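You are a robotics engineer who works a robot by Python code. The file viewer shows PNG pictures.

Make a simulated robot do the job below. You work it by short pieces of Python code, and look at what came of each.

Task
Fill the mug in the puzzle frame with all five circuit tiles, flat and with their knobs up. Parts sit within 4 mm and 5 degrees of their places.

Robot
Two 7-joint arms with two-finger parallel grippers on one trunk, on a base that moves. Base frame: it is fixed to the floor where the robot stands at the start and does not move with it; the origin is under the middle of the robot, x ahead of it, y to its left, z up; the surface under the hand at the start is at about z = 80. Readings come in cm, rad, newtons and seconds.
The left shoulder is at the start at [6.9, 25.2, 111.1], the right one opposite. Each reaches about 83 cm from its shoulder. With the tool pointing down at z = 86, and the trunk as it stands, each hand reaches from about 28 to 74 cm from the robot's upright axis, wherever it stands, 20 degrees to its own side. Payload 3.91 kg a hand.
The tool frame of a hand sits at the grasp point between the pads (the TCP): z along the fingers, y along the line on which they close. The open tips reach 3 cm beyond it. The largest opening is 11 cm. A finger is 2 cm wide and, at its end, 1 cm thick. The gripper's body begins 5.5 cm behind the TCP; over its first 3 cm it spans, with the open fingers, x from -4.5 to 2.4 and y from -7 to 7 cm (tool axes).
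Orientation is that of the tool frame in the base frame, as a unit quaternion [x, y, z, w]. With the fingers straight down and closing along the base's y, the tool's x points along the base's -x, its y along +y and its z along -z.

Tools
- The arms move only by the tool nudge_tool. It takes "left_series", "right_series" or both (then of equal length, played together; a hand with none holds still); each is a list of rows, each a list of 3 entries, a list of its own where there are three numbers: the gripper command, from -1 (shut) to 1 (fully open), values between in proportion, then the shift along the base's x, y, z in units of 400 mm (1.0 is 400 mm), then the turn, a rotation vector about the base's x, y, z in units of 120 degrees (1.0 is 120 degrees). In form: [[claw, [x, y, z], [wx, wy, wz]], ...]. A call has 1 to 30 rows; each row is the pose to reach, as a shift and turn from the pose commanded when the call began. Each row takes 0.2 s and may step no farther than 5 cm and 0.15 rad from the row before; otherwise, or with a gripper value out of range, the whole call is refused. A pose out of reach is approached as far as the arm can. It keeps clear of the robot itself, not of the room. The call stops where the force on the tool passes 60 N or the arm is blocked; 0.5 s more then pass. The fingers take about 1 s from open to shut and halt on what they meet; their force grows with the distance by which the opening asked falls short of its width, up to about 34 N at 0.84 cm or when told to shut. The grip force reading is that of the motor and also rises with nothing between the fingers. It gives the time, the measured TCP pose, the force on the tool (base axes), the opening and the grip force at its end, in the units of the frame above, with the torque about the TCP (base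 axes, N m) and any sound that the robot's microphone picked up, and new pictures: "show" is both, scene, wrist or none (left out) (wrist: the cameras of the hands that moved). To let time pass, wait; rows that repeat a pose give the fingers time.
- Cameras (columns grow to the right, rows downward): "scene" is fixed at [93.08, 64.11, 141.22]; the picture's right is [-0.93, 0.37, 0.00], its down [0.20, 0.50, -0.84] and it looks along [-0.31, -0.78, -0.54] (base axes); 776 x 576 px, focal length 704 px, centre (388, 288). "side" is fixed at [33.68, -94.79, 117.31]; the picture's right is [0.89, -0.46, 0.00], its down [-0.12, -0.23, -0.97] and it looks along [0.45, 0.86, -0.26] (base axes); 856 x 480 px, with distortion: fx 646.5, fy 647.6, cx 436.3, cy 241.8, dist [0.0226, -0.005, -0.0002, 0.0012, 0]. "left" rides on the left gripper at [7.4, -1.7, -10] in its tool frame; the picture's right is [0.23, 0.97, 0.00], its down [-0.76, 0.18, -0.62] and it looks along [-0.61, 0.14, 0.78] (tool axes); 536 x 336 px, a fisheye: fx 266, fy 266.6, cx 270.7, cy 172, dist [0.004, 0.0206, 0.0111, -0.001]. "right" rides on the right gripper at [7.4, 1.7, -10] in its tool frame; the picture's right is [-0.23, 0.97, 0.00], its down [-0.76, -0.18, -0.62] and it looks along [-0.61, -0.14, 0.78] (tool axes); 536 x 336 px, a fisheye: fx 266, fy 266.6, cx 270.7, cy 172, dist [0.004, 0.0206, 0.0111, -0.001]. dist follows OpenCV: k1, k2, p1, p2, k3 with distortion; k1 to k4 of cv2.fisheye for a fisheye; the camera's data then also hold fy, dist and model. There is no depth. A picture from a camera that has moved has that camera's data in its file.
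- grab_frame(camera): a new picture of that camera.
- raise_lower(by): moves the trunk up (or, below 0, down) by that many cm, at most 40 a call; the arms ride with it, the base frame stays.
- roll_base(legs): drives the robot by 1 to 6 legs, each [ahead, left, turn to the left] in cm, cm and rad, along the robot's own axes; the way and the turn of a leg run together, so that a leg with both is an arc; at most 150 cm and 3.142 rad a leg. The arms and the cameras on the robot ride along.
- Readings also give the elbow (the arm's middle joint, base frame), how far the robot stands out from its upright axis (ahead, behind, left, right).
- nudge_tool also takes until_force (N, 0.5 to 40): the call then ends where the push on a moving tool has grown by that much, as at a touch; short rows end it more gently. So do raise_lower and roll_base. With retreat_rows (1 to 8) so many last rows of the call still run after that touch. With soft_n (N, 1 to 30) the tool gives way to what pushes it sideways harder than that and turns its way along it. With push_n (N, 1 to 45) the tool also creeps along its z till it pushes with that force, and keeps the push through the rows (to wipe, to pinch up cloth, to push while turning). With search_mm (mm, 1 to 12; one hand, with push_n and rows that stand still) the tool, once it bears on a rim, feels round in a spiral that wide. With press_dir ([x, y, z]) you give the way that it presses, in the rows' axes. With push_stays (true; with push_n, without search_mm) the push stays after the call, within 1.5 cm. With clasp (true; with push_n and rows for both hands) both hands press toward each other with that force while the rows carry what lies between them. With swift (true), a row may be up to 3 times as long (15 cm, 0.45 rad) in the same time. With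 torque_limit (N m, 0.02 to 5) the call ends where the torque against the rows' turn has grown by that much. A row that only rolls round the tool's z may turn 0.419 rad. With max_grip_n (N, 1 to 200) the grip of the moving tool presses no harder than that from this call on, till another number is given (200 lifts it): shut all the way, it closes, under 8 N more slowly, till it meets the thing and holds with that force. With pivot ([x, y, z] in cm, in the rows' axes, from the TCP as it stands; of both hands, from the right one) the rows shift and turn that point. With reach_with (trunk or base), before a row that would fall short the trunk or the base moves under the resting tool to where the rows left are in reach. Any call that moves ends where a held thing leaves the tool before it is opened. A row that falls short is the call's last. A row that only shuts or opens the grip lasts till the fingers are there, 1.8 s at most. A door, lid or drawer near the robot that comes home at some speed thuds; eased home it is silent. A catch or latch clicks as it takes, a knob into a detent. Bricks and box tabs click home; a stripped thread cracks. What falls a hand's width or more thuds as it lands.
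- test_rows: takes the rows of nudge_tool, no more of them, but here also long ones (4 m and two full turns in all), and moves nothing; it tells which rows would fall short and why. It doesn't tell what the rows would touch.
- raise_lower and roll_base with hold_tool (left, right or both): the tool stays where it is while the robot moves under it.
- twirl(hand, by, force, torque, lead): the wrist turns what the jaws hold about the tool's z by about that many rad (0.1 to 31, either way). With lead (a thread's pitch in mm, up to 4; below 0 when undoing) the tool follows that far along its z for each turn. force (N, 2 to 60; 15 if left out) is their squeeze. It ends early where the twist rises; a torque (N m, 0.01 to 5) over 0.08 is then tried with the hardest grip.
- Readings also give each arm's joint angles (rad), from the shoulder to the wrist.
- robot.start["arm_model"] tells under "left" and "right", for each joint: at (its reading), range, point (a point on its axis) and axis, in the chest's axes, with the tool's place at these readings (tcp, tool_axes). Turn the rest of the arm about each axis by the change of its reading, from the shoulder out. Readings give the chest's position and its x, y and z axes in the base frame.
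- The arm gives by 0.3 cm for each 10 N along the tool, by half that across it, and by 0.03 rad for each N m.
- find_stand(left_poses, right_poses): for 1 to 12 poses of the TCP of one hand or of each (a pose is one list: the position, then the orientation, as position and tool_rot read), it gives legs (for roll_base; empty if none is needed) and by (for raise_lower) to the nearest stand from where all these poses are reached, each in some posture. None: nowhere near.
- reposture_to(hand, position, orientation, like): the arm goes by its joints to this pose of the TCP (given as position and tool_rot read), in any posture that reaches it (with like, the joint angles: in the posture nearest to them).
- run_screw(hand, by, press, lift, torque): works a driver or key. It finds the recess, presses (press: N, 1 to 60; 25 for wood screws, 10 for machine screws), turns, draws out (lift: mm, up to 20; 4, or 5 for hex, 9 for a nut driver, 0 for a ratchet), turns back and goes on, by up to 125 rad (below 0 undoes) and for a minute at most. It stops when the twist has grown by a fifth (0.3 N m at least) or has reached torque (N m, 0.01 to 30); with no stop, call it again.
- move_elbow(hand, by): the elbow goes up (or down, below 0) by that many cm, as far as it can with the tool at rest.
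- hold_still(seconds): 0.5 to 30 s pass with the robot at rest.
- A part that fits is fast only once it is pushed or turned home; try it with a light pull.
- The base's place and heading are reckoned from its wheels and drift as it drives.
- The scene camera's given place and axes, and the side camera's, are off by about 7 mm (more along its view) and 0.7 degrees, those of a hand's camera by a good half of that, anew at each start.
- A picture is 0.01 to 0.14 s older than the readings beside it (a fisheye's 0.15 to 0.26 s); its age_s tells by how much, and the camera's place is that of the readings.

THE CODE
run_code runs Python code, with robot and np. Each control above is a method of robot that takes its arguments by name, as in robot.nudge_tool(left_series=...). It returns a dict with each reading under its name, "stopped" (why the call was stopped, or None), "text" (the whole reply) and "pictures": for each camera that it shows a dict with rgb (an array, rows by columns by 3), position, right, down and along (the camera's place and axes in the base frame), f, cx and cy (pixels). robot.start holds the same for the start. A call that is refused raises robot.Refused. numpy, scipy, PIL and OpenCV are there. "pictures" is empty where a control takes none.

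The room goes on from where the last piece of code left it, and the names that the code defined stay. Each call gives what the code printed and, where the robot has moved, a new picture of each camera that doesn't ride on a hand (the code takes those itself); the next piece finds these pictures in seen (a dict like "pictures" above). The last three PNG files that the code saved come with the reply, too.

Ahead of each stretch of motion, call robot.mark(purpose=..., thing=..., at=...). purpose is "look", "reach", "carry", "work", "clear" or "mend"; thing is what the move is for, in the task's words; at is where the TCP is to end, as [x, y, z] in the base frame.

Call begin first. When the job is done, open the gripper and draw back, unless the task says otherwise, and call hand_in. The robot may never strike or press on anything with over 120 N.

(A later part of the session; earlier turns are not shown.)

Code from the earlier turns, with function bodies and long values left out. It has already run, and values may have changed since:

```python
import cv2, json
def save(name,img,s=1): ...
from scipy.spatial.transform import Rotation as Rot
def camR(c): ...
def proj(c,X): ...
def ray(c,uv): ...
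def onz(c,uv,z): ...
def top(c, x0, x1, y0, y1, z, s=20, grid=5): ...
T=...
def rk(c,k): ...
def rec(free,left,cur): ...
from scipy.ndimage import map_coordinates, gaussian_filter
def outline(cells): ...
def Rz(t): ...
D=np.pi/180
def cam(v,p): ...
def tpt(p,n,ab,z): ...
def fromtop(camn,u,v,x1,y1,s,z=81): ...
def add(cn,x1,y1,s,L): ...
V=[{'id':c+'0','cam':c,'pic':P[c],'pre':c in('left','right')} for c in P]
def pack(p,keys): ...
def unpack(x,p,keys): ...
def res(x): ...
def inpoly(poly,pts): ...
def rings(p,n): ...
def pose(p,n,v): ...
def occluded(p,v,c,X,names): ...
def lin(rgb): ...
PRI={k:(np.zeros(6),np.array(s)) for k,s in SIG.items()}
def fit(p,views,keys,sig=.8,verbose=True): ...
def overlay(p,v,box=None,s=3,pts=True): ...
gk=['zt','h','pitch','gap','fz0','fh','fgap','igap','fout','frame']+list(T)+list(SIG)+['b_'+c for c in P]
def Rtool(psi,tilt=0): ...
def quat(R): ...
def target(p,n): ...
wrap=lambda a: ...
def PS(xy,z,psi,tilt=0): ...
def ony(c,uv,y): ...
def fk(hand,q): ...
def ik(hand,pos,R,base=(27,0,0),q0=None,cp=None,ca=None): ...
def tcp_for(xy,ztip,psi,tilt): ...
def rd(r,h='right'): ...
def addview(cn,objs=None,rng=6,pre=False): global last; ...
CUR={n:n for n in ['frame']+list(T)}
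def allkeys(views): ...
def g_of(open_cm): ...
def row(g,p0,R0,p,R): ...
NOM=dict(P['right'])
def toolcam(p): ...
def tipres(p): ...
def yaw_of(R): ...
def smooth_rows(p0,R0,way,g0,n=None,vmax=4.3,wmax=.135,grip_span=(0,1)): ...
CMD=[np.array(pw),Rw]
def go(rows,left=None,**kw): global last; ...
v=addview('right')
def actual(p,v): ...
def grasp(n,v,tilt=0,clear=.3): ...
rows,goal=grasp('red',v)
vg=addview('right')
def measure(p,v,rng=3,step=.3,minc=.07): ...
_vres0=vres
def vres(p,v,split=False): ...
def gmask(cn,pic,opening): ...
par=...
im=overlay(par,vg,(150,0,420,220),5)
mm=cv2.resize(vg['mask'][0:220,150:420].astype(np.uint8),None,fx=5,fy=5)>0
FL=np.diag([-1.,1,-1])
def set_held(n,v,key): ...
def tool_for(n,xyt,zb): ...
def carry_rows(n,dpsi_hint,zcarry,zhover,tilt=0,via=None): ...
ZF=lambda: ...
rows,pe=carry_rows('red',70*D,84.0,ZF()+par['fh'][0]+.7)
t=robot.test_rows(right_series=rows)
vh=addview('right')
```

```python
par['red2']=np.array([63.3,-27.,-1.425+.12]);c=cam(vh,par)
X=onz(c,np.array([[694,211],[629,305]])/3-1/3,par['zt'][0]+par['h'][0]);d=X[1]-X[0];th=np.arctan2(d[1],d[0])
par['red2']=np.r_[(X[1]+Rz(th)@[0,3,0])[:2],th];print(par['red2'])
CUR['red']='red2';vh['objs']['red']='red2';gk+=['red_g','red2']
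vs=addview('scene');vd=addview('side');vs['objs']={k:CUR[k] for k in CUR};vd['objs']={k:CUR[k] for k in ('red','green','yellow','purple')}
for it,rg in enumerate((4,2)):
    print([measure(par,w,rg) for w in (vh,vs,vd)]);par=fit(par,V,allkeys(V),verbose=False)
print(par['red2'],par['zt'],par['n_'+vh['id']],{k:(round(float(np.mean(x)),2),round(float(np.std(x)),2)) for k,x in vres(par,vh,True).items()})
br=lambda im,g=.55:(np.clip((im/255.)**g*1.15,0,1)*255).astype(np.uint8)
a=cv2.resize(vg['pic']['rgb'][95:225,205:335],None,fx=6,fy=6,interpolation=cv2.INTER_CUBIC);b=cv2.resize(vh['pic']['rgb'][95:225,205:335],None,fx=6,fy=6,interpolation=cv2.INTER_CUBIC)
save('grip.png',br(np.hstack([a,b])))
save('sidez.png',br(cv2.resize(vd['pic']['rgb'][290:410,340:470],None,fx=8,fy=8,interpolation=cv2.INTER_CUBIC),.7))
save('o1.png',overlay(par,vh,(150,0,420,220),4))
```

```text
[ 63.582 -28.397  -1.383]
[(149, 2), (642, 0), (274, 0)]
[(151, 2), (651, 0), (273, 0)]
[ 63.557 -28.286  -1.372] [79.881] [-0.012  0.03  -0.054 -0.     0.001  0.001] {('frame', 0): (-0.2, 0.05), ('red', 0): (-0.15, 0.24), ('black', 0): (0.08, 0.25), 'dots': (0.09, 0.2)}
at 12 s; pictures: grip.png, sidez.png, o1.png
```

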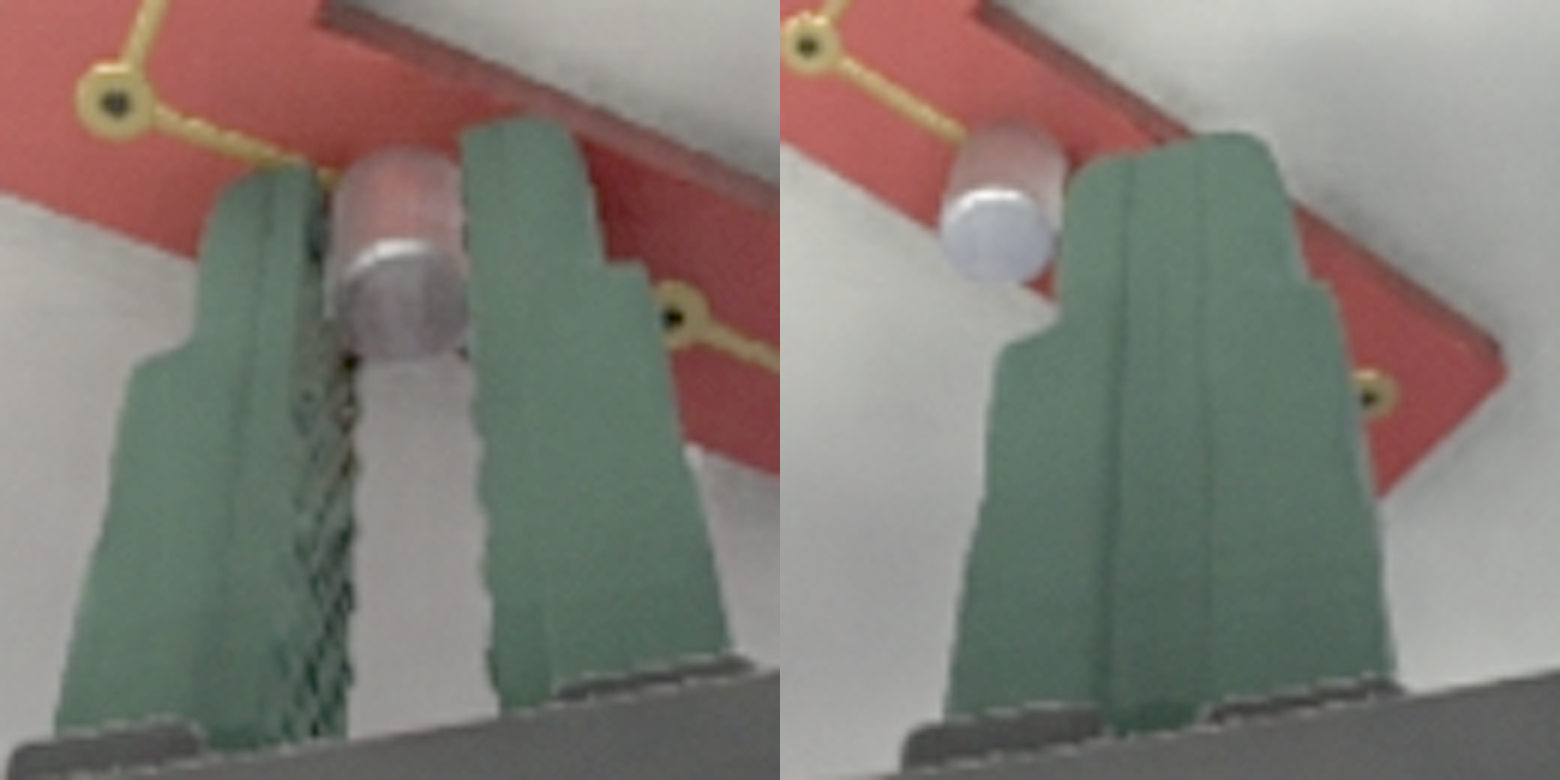

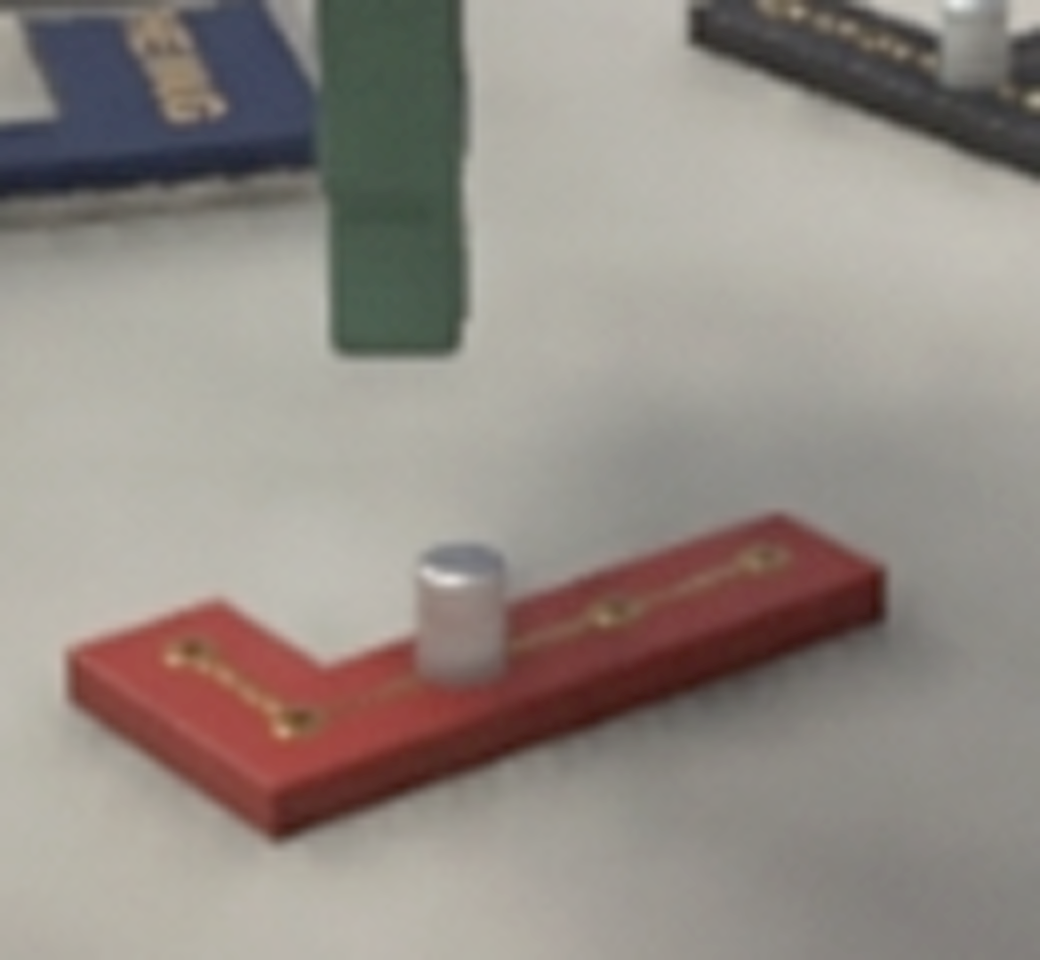

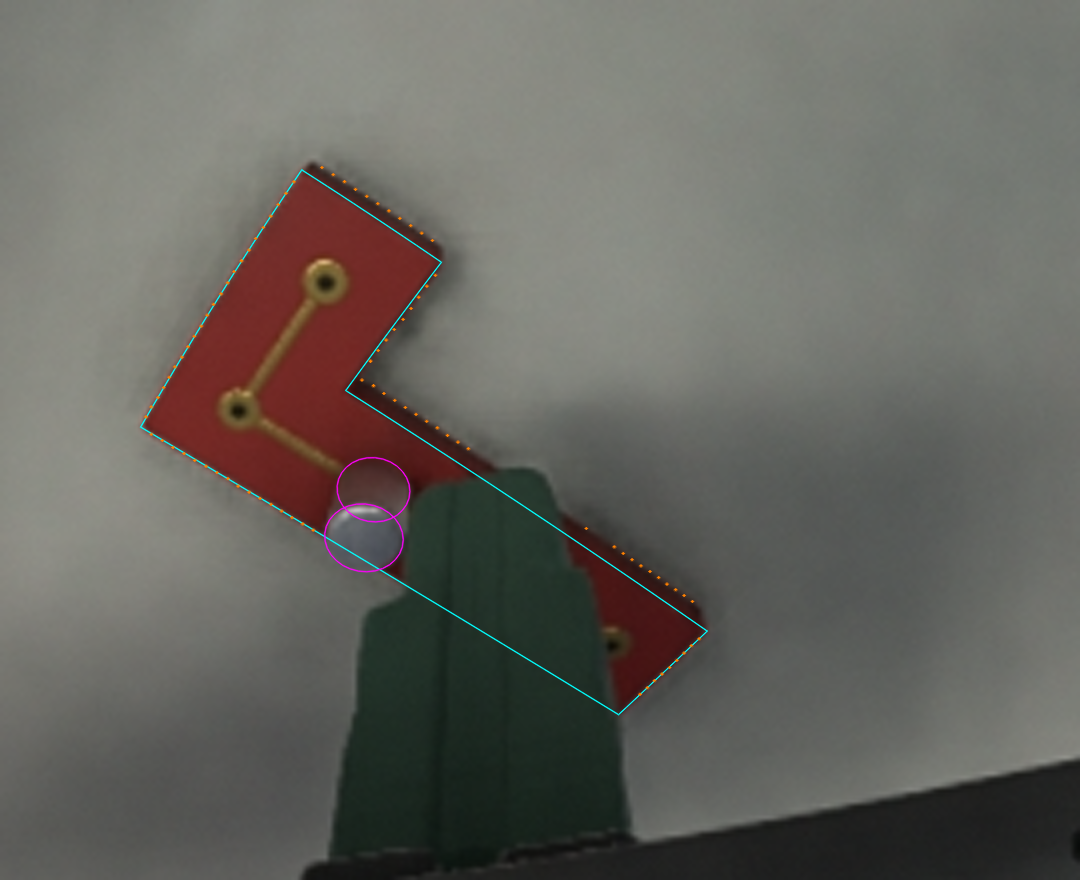

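```python
pa,Ra=actual(par,vh);p0,R0=CMD
goal=np.r_[par['red2'][:2],par['zt'][0]+par['h'][0]+3+.12];pe=p0+goal-pa
rows=smooth_rows(p0,R0,[(np.r_[pe[:2],86.6],-42*D,0),(pe,-42*D,0)],g_of(3.0),n=8)
print(np.array([np.r_[np.array(r[1])*40+CMD[0],r[2][2]*120] for r in rows]).round(2))
rows[-1][0]=g_of(2.4);rows[-2][0]=g_of(2.7);rows.append([-1.]+rows[-1][1:])
robot.mark(purpose="mend",thing="red circuit tile",at=[float(a) for a in goal])
go(rows)
par['red_g2']=par['red2'].copy();CUR['red']='red_g2';gk.append('red_g2')
vg=addview('right')
for it,rg in enumerate((4,2)):
    measure(par,vg,rg);par=fit(par,V,allkeys(V),verbose=False)
print(par['red_g2'],par['zt'],par['n_'+vg['id']])
set_held('red',vg,'red_g2')
save('o1.png',overlay(par,vg,(150,0,420,220),4))
```

```text
[[ 63.65 -25.6   88.29  -1.25]
 [ 63.63 -26.24  88.23  -4.02]
 [ 63.61 -26.89  88.07  -6.79]
 [ 63.59 -27.53  87.79  -9.56]
 [ 63.57 -28.18  87.15 -12.33]
 [ 63.57 -28.32  85.64 -12.93]
 [ 63.57 -28.32  84.48 -12.93]
 [ 63.57 -28.32  83.94 -12.93]]
t 14.3 stopped None pos [ 63.75 -28.17  83.98] cmd [ 63.568 -28.316  83.942] roterr [0.001 0.002 0.003] F [-0.4, 0.0, 2.8] T [-0.07, 0.02, 0.0] open 1.27 33.5 q [1.705, 1.274, -1.445, 2.306, 1.337, -1.473, 1.766] elbow [45.9, -52.81, 106.39] chest [32.07, 3.09, 111.93]
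["right joints allow a turn about the tool's z of: [1.222, -4.712]"]
[ 63.618 -28.122  -1.386] [79.847] [ 0.    -0.     0.034 -0.    -0.001 -0.   ]
held [-0.124 -0.051 -4.167  0.    -0.001 -0.655]
at 14 s; pictures: scene, side, o1.png
```

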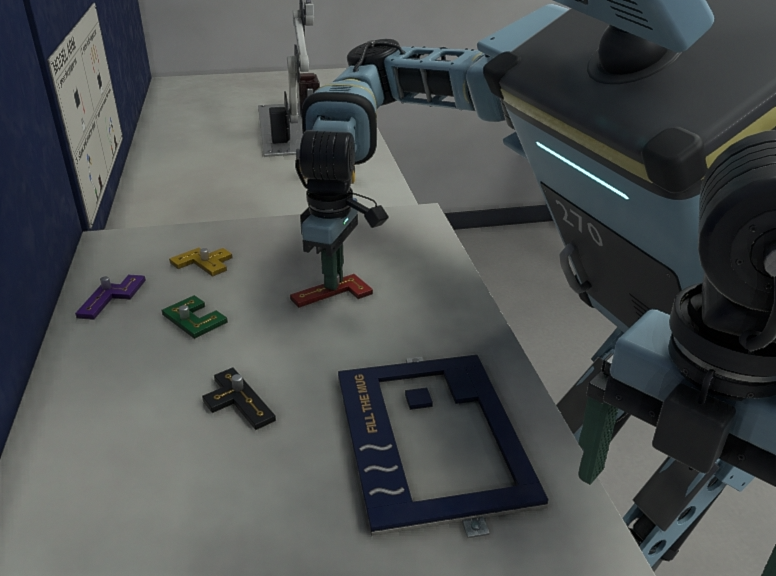

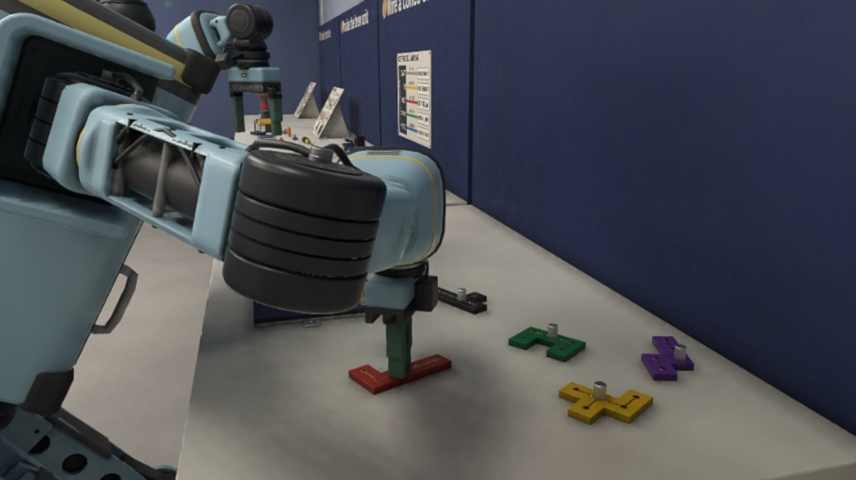

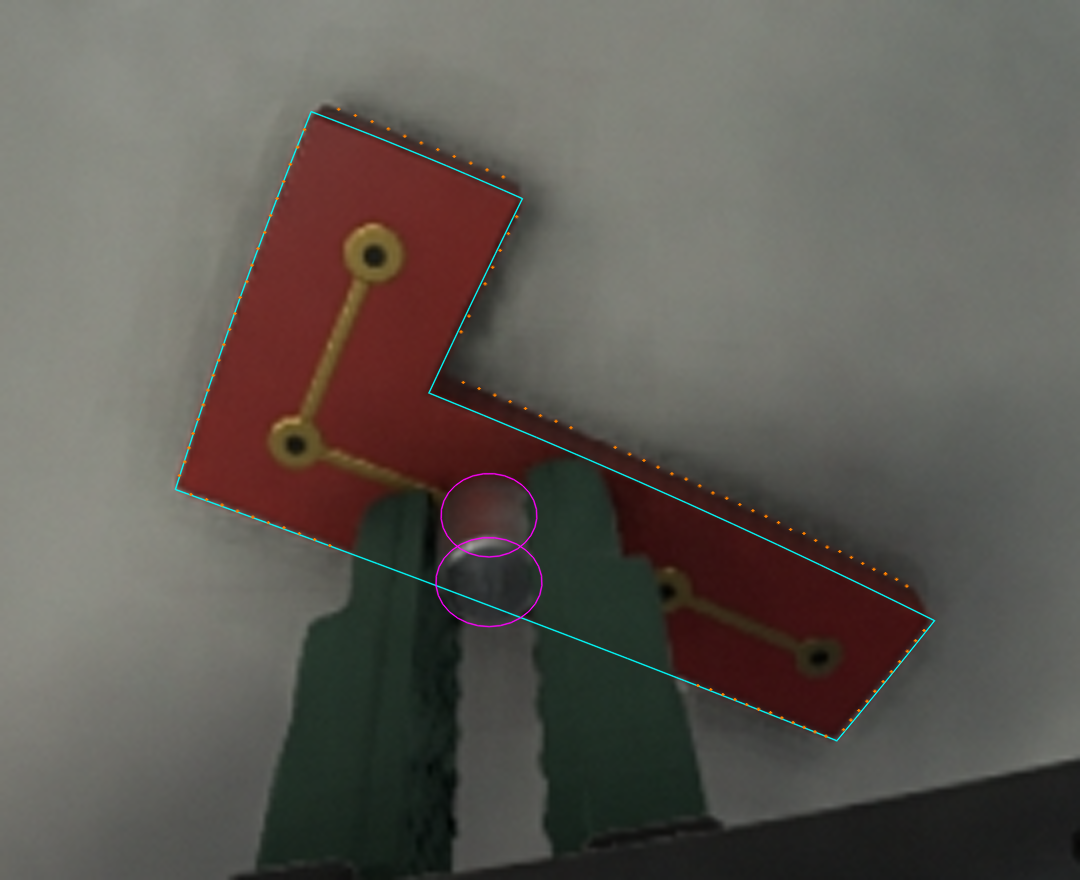

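```python
robot.mark(purpose="mend",thing="red circuit tile",at=[float(CMD[0][0]),float(CMD[0][1]),float(CMD[0][2]+2.6)])
go([[-1.,[0,0,z/40],[0,0,0]] for z in (.3,.9,1.7,2.3,2.6)])
CUR['red']='H_red'
v1=addview('right')
PRI['H_red']=(par['H_red'].copy(),np.array([.3,.3,.3,.05,.05,.1]))
def localfit(v,keys,rgs=(5,2,2)):
    global par
    for rg in rgs:
        m=measure(par,v,rg);par=fit(par,[v],keys+['n_'+v['id']],verbose=False)
    print(m,{k:par[k] for k in keys},'n',par['n_'+v['id']],{k:(len(x),round(float(np.mean(x)),2),round(float(np.std(x)),2)) for k,x in vres(par,v,True).items()})
print(PRI['H_red'][0]);localfit(v1,['H_red'])
save('o1.png',overlay(par,v1,(150,0,420,220),4))
```

```text
t 15.7 stopped None pos [ 63.6  -28.23  86.58] cmd [ 63.568 -28.316  86.542] roterr [0.001 0.002 0.003] F [-0.2, 0.0, -0.2] T [-0.04, 0.02, -0.02] open 1.27 33.9 q [1.744, 1.286, -1.401, 2.328, 1.401, -1.524, 1.766] elbow [45.28, -53.27, 107.29] chest [32.09, 3.08, 111.93]
["right joints allow a turn about the tool's z of: [1.222, -4.712]"]
[-0.124 -0.051 -4.167  0.    -0.001 -0.655]
(96, 3) {'H_red': array([-0.18 , -0.087, -4.112,  0.007,  0.017, -0.659])} n [ 0. -0.  0. -0.  0. -0.] {('red', 0): (96, 0.02, 0.12), 'dots': (6, 0.01, 0.33)}
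at 16 s; pictures: scene, side, o1.png
```

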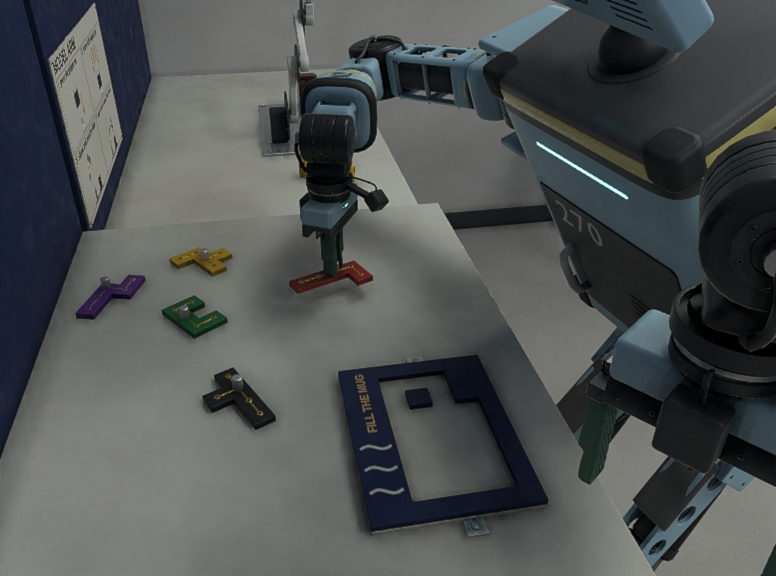

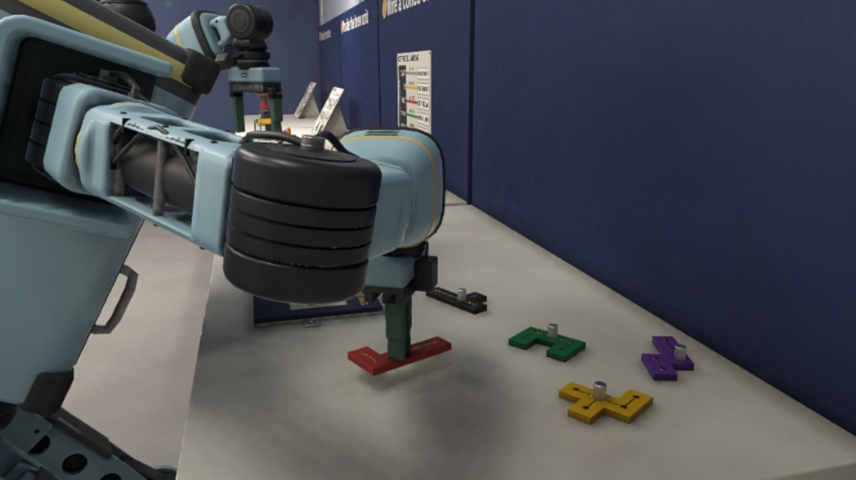

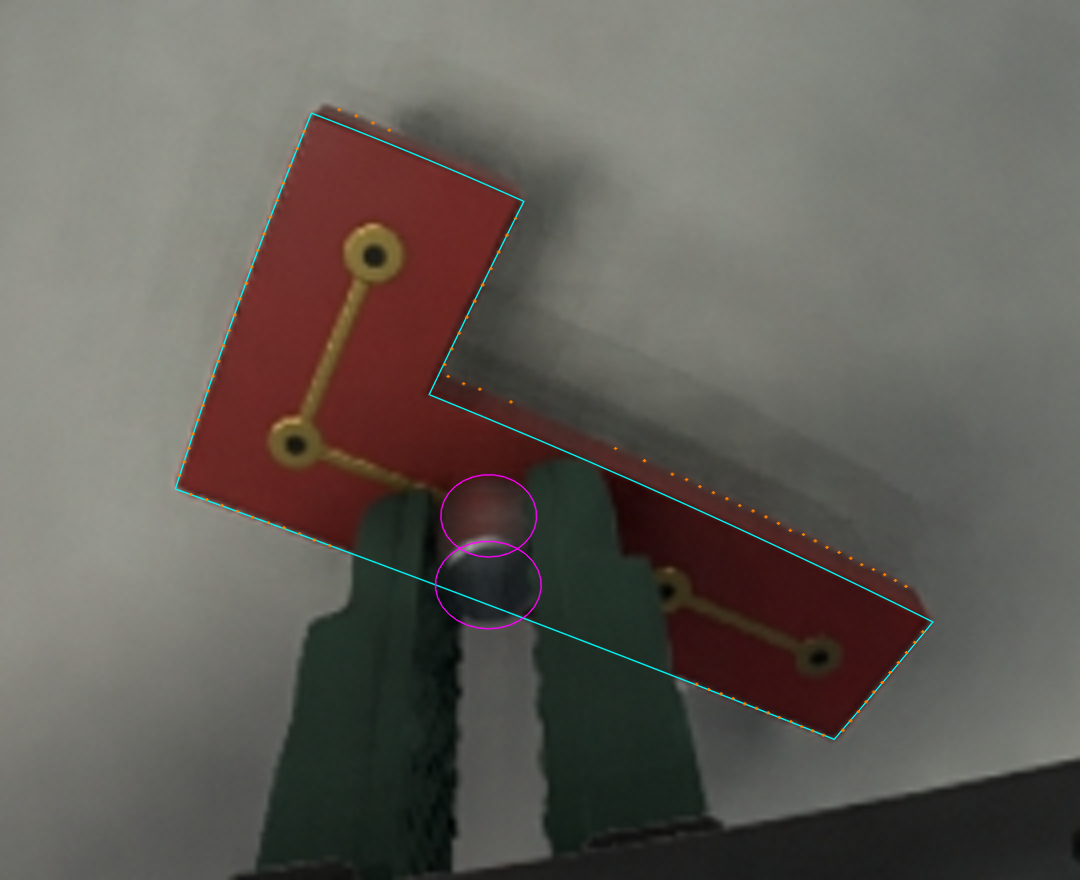

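```python
RN=camR(NOM)
def fromcam(v):
    R=camR(v['pic']).T@RN;v['R']=R;v['tcp']=v['pic']['position']-R@NOM['position']
for w in V:
    if w['cam']=='right' and 'tcp' in w: fromcam(w)
_av=addview
def addview(cn,**k):
    v=_av(cn,**k)
    if cn=='right': fromcam(v)
    return v
V.remove(v1)
set_held('red',vg,'red_g2');PRI['H_red']=(par['H_red'].copy(),np.array([.05,.05,.02,.003,.003,.02]));localfit(v1,['H_red'])
tg=target(par,'red');pe,Re=tool_for('red',tg,ZF()+par['fh'][0]+.7)
psi0=yaw_of(CMD[1]);psi1=psi0+wrap(yaw_of(Re)-psi0);d=pe-CMD[0]
rows=smooth_rows(*CMD,[(np.r_[(CMD[0]+d*.5)[:2],87.0],(psi0+psi1)/2,0),(pe,psi1,0)],-1.,vmax=3.2,wmax=.11)
print(len(rows),pe,psi1/D)
t=robot.test_rows(right_series=rows);print(t['text'])
assert 'every row is in reach' in t['text']
robot.mark(purpose="carry",thing="red circuit tile",at=[float(pe[0]),float(pe[1]),float(pe[2]-1.4)])
go(rows)
vh=addview('right')
save('o1.png',overlay(par,vh,None,3))
```

```text
held [-0.194 -0.011 -4.127  0.    -0.001 -0.656]
(96, 3) {'H_red': array([-0.187, -0.018, -4.139, -0.001,  0.001, -0.658])} n [ 0. -0.  0.  0. -0.  0.] {('red', 0): (96, 0.04, 0.22), 'dots': (6, -0.05, 0.32)}
13 [65.792  1.261 85.981] 26.056301538970786
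every row is in reach
t 18.8 stopped None pos [65.96  1.23 85.85] cmd [65.792  1.261 85.981] roterr [ 0.004  0.001 -0.001] F [-0.5, 0.0, -0.7] T [-0.02, 0.01, 0.0] open 1.27 34.1 q [1.862, 0.318, -1.538, 1.984, 1.37, -1.618, 1.204] elbow [65.79, -29.86, 103.95] chest [32.09, 3.07, 111.9]
["right joints allow a turn about the tool's z of: [1.92, -4.189]"]
at 19 s; pictures: scene, side, o1.png
```

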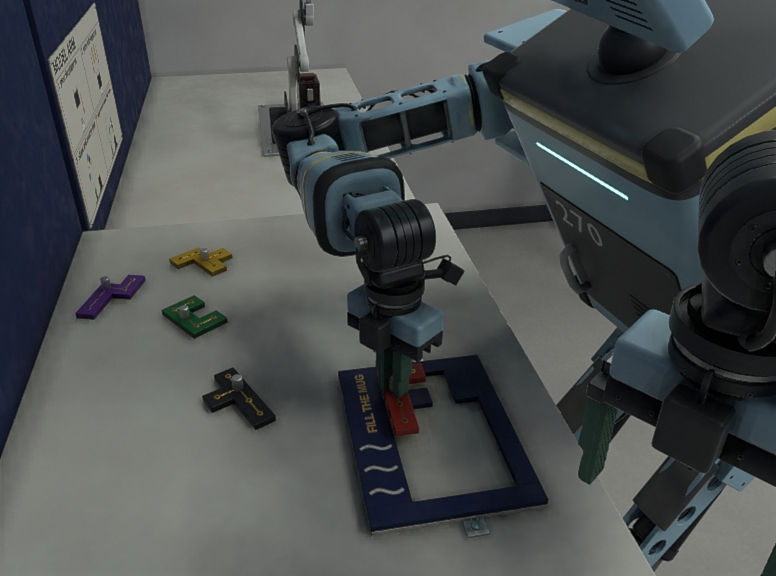

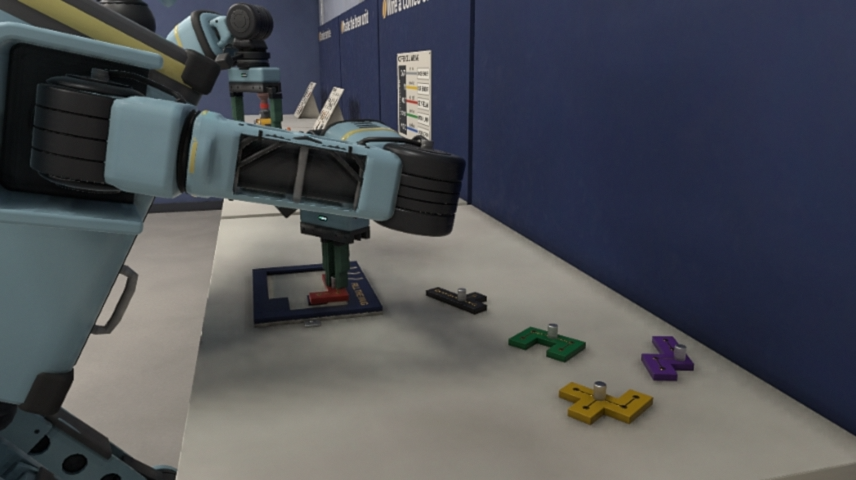

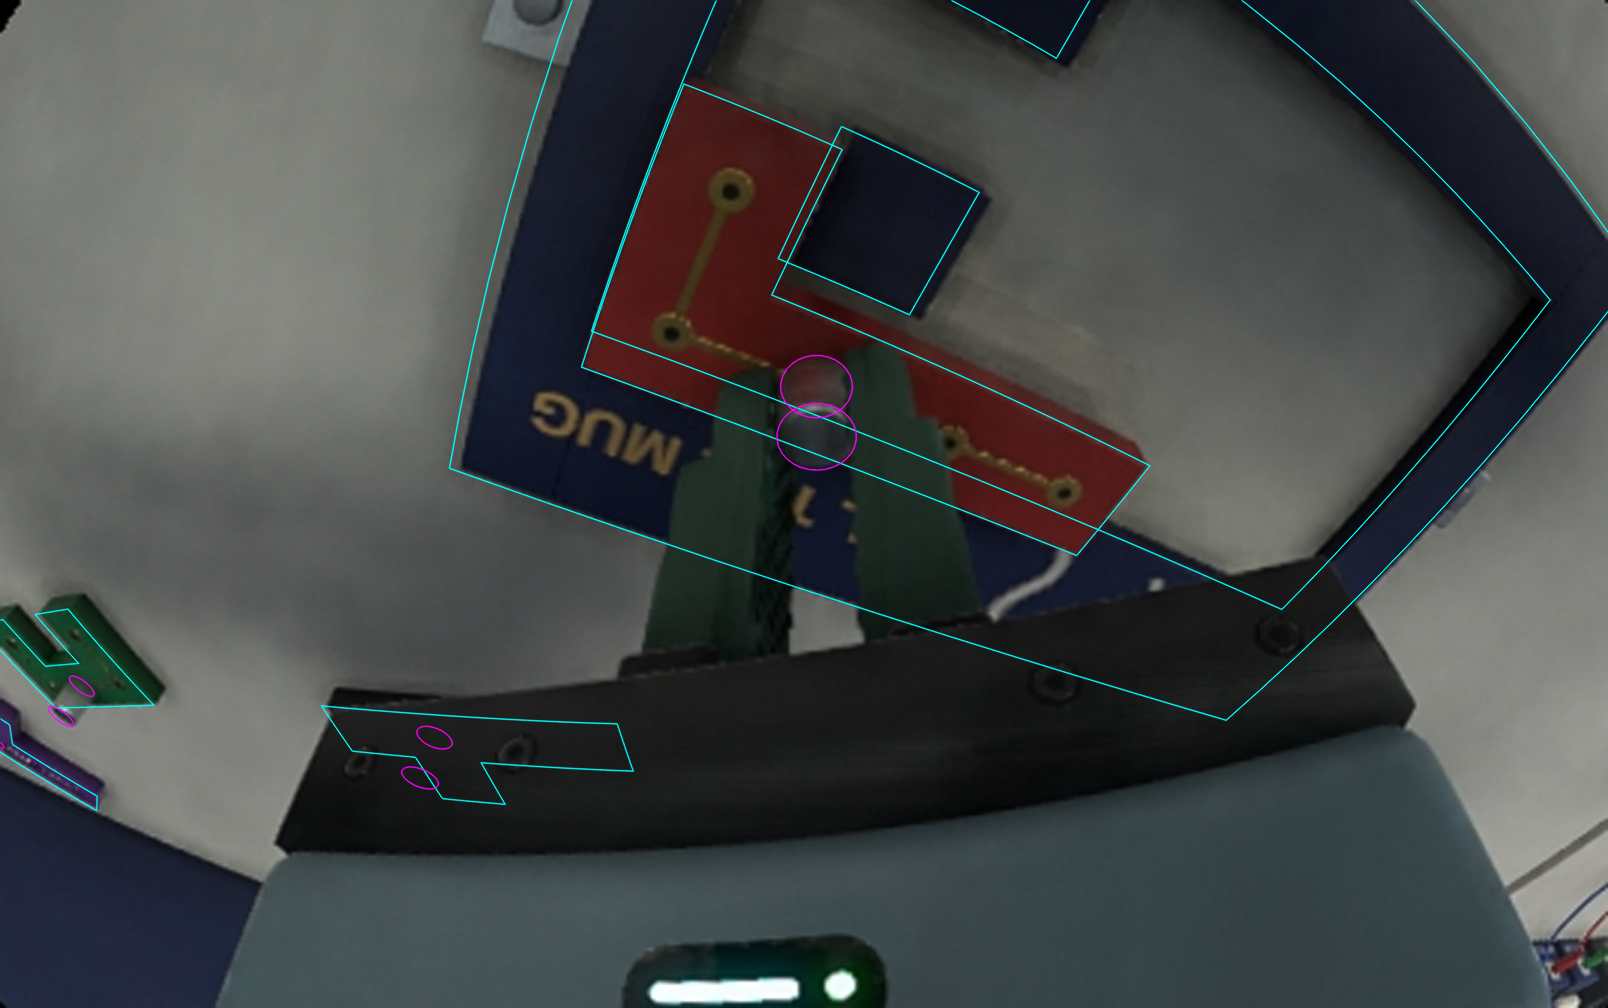

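```python
def bright(im,g=.6): return (np.clip((im/255.)**g*1.15,0,1)*255).astype(np.uint8)
def stats(v): return {k:(len(x),round(float(np.mean(x)),2),round(float(np.std(x)),2)) for k,x in vres(par,v,True).items()}
def offset(n,v):
    R,t=pose(par,n,v);tg=target(par,n);th=np.arctan2(R[1,0],R[0,0])
    print('tile at',t,'tilt',R[:2,2],'to go',tg[:2]-t[:2],'turn deg',round(wrap(tg[2]-th)/D,2),'down',round(t[2]-ZF(),2))
    return np.r_[tg[:2]-t[:2],ZF()-t[2]],wrap(tg[2]-th)
PRI['n_'+vh['id']]=(np.zeros(6),np.array([.15,.15,.1,.003,.003,.003]))
localfit(vh,['H_red'],(7,4,2));offset('red',vh)
measure(par,vh,2,minc=.05)
par=fit(par,V,allkeys(V)+['H_red']);print(stats(vh),par['n_'+vh['id']]);offset('red',vh)
save('o1.png',bright(overlay(par,vh,(130,0,536,220),4)))
```

```text
(335, 3) {'H_red': array([-0.184, -0.013, -4.13 , -0.   , -0.   , -0.658])} n [-0.085 -0.28   0.096 -0.     0.     0.005] {('frame', 0): (120, -0.06, 0.1), ('frame', 1): (88, -0.2, 0.27), ('frame', 2): (33, -0.14, 0.15), ('red', 0): (36, 0.06, 0.26), ('green', 0): (36, -0.05, 0.09), ('purple', 0): (22, -0.12, 0.09), 'dots': (6, -0.09, 0.11)}
tile at [65.646  0.964 81.881] tilt [ 0.001 -0.002] to go [-0.012  0.203] turn deg -0.19 down 1.45
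mad {'scene0': (632, 0.11), 'side0': (500, 0.1), 'left0': (368, 0.16), 'right0': (180, 0.12), 'right1': (321, 0.11), 'left2': (239, 0.19), 'right3': (231, 0.2), 'right4': (156, 0.15), 'right5': (138, 0.13), 'right6': (167, 0.15), 'scene7': (651, 0.1), 'side8': (273, 0.12), 'right9': (122, 0.19), 'right11': (375, 0.11)}
zt [79.857] +- [0.051]
h [0.899] +- [0.017]
pitch [2.994] +- [0.006]
gap [0.063] +- [0.007]
fz0 [0.581] +- [0.024]
fh [0.724] +- [0.022]
fgap [0.009] +- [0.011]
igap [0.015] +- [0.01]
fout [12.975 12.974  8.483 10.98 ] +- [0.038 0.028 0.02  0.027]
frame [62.466  7.979 -1.775] +- [0.079 0.066 0.002]
red [ 62.993 -35.268  -1.426] +- [0.032 0.034 0.003]
black [83.613 -9.008 -1.329] +- [0.069 0.061 0.003]
green [ 87.377 -28.019  -1.168] +- [0.063 0.057 0.005]
yellow [ 81.412 -44.456  -1.216] +- [0.062 0.059 0.004]
purple [ 97.592 -41.177  -2.097] +- [0.086 0.082 0.004]
c_scene [-0.059 -0.203  0.68  -0.006 -0.015 -0.004] +- [0.222 0.122 0.225 0.001 0.002 0.001]
c_side [ 0.207  0.352 -0.191  0.001 -0.002  0.   ] +- [0.177 0.107 0.143 0.001 0.002 0.001]
c_left [ 0.249 -0.037 -0.053 -0.004  0.     0.003] +- [0.101 0.125 0.095 0.002 0.002 0.002]
c_right [-0.036  0.05  -0.474  0.004  0.002  0.002] +- [0.028 0.035 0.042 0.002 0.002 0.001]
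b_scene [-0.149] +- [0.048]
b_side [-0.091] +- [0.055]
b_left [-0.225] +- [0.047]
b_right [-0.033] +- [0.052]
pad [0.972 2.988] +- [0.016 0.039]
red_g [ 62.952 -35.132  -1.427] +- [0.035 0.039 0.003]
red2 [ 63.555 -28.282  -1.372] +- [0.034 0.034 0.003]
red_g2 [ 63.609 -28.119  -1.386] +- [0.038 0.04  0.003]
drift [ 0.26  -0.019  0.004 -0.    -0.     0.001] +- [0.084 0.115 0.041 0.    0.    0.001]
H_red [-0.188 -0.016 -4.13  -0.    -0.001 -0.658] +- [0.025 0.019 0.019 0.003 0.003 0.003]
{('frame', 0): (120, -0.03, 0.08), ('frame', 1): (100, -0.1, 0.28), ('frame', 2): (34, -0.0, 0.25), ('red', 0): (39, 0.08, 0.27), ('green', 0): (36, -0.01, 0.09), ('purple', 0): (22, -0.09, 0.08), 'dots': (6, -0.09, 0.11)} [-0.058 -0.233  0.096 -0.001  0.001  0.004]
tile at [65.669  1.005 81.882] tilt [ 0.001 -0.002] to go [-0.019  0.201] turn deg -0.2 down 1.44
at 19 s; pictures: o1.png
```

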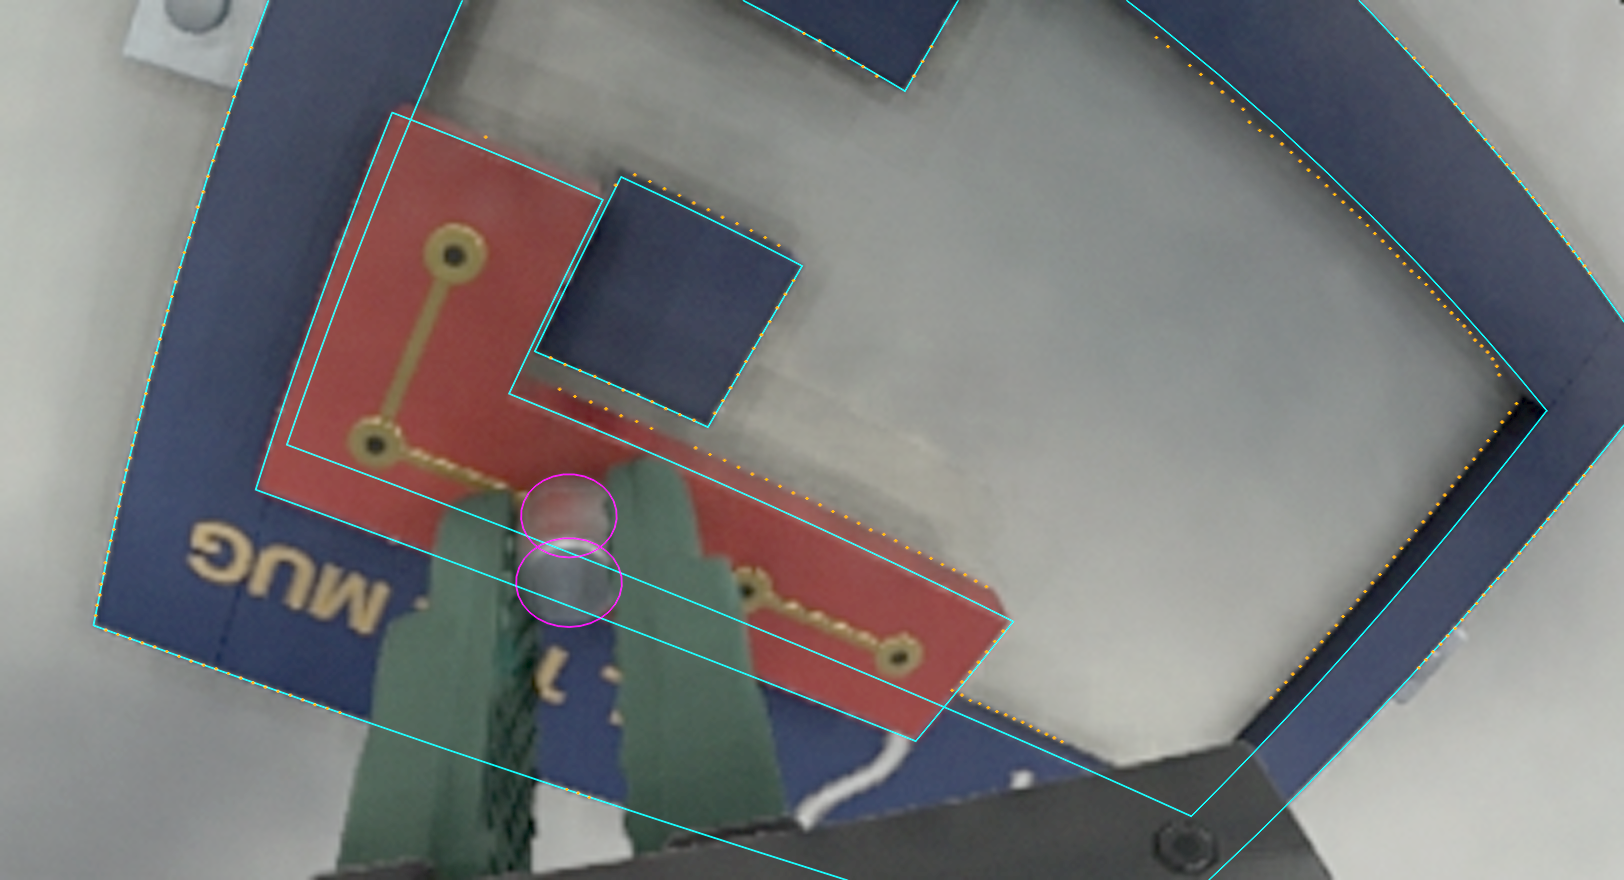

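```python
def rel_rows(steps,g=-1.):
    return [[float(g),[float(a) for a in np.array(d)/40],[0.,0.,float(w/(120*D))]] for d,w in steps]
def correct(n,v,above=.17):
    d,w=offset(n,v);dz=d[2]+rim()+above
    # the turn is about the TCP; keep the knob on its aim
    R,t=pose(par,n,v);pa,_=actual(par,v);s=(Rz(w)@(t-pa)-(t-pa))
    d=d-s
    return rel_rows([([d[0]*.7,d[1]*.7,dz*.5],w*.7),([d[0],d[1],dz],w)])
rim=lambda:par['fh'][0]
go(correct('red',vh))
def look(n,rgs=(5,3,2),sig=(.2,.2,.15,.004,.004,.005)):
    v=addview('right');PRI['n_'+v['id']]=(np.zeros(6),np.array(sig))
    pv=[w for w in V[:-1] if w['cam']=='right'][-1]
    if np.linalg.norm(pv['tcp']-v['tcp'])<4: par['n_'+v['id']]=par['n_'+pv['id']].copy()
    localfit(v,['H_'+n],rgs);return v
v2=look('red');offset('red',v2)
save('o1.png',bright(overlay(par,v2,(130,0,536,220),4)))
```

```text
tile at [65.669  1.005 81.882] tilt [ 0.001 -0.002] to go [-0.019  0.201] turn deg -0.2 down 1.44
t 19.6 stopped None pos [65.79  1.41 85.44] cmd [65.773  1.461 85.431] roterr [0.004 0.001 0.003] F [-1.1, -0.5, -1.3] T [0.0, 0.03, -0.02] open 1.27 34.2 q [1.854, 0.312, -1.545, 1.977, 1.356, -1.613, 1.204] elbow [65.76, -29.63, 103.65] chest [32.1, 3.08, 111.9]
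["right joints allow a turn about the tool's z of: [1.92, -4.189]"]
(307, 2) {'H_red': array([-0.187, -0.017, -4.13 , -0.   , -0.001, -0.658])} n [-0.109 -0.18  -0.014 -0.     0.001  0.003] {('frame', 0): (117, -0.03, 0.1), ('frame', 1): (86, -0.09, 0.22), ('frame', 2): (22, -0.05, 0.12), ('red', 0): (32, 0.11, 0.26), ('green', 0): (34, -0.02, 0.06), ('purple', 0): (16, -0.07, 0.08), 'dots': (4, -0.13, 0.09)}
tile at [65.635  1.244 81.362] tilt [ 0.001 -0.003] to go [ 0.015 -0.038] turn deg -0.15 down 0.92
at 20 s; pictures: scene, side, o1.png
```

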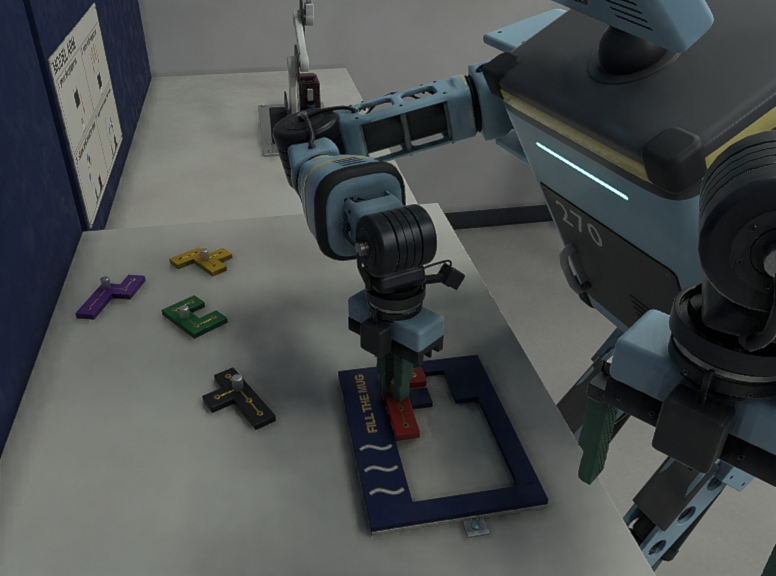

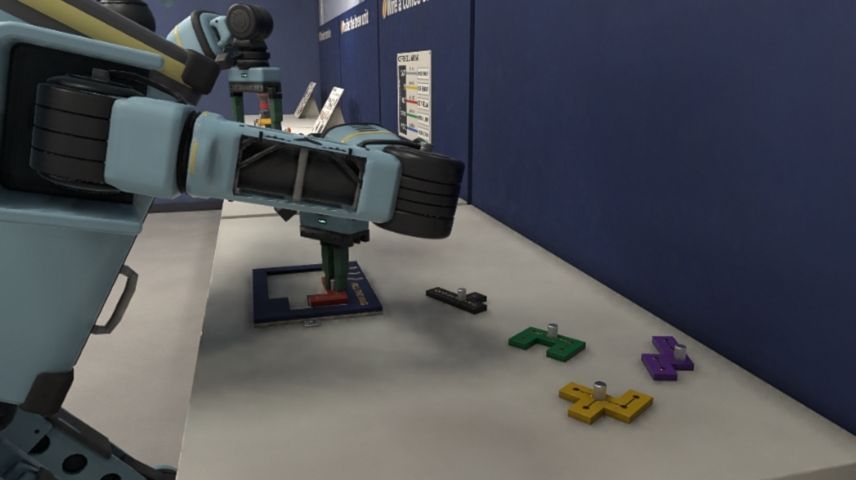

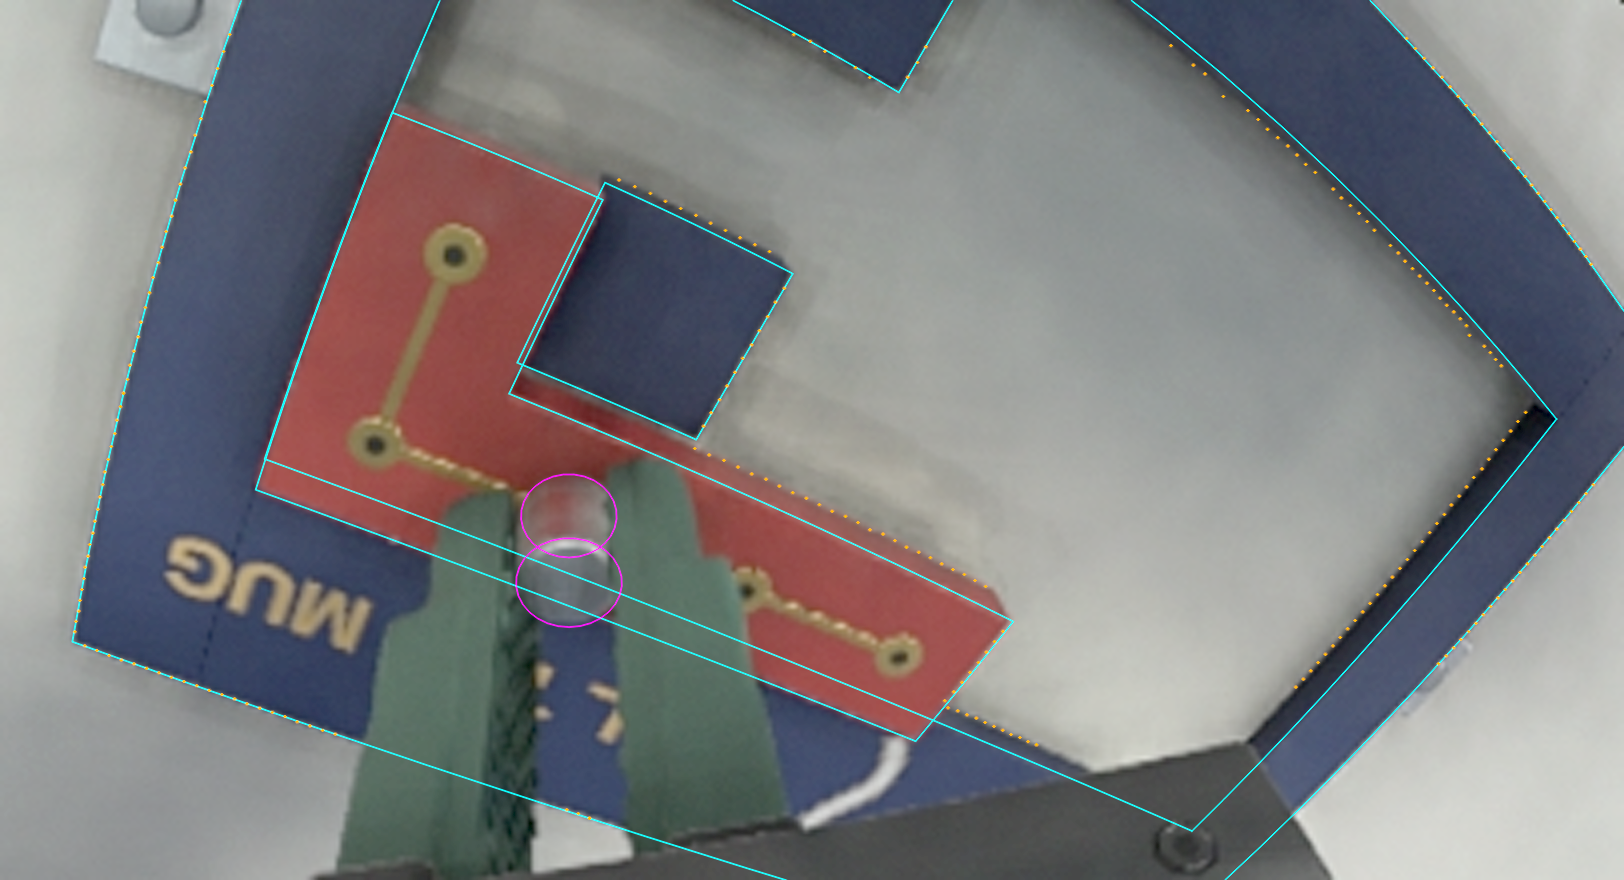

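```python
def insert(n,v,over=.2,force=5):
    d,w=offset(n,v)
    R,t=pose(par,n,v);pa,_=actual(par,v);d=d-(Rz(w)@(t-pa)-(t-pa))
    H=-d[2]+over;k=max(3,int(np.ceil(H/.25)))
    return go(rel_rows([([d[0],d[1],-H*(i+1)/k],w) for i in range(k)]),until_force=force)
insert('red',v2)
v3=look('red');offset('red',v3)
save('o1.png',bright(overlay(par,v3,(130,0,536,220),4)))
```

```text
tile at [65.635  1.244 81.362] tilt [ 0.001 -0.003] to go [ 0.015 -0.038] turn deg -0.15 down 0.92
t 21.2 stopped stopped in row 5 (right hand): the force on the tool changed by as much as was asked; the commanded pose now lies on the row's line, as far along as the tool got pos [65.88  1.37 84.49] cmd [65.788  1.423 84.307] roterr [0.002 0.    0.005] F [-0.3, -0.5, 0.6] T [-0.06, 0.01, 0.0] open 1.27 33.4 q [1.84, 0.312, -1.555, 1.972, 1.339, -1.604, 1.203] elbow [65.41, -29.4, 103.11] chest [32.09, 3.08, 111.9]
["right joints allow a turn about the tool's z of: [1.92, -4.189]", "stopped in row 5 (right hand): the force on the tool changed by as much as was asked; the commanded pose now lies on the row's line, as far along as the tool got"]
(283, 2) {'H_red': array([-0.194, -0.017, -4.132, -0.   , -0.   , -0.658])} n [-0.092 -0.309  0.08  -0.001  0.001  0.003] {('frame', 0): (104, -0.03, 0.09), ('frame', 1): (77, -0.07, 0.13), ('frame', 2): (22, -0.06, 0.13), ('red', 0): (35, 0.11, 0.25), ('green', 0): (33, -0.04, 0.09), ('purple', 0): (12, -0.06, 0.06), 'dots': (4, -0.18, 0.08)}
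tile at [65.618  1.168 80.5  ] tilt [ 0.001 -0.002] to go [0.032 0.038] turn deg -0.1 down 0.06
at 21 s; pictures: scene, side, o1.png
```

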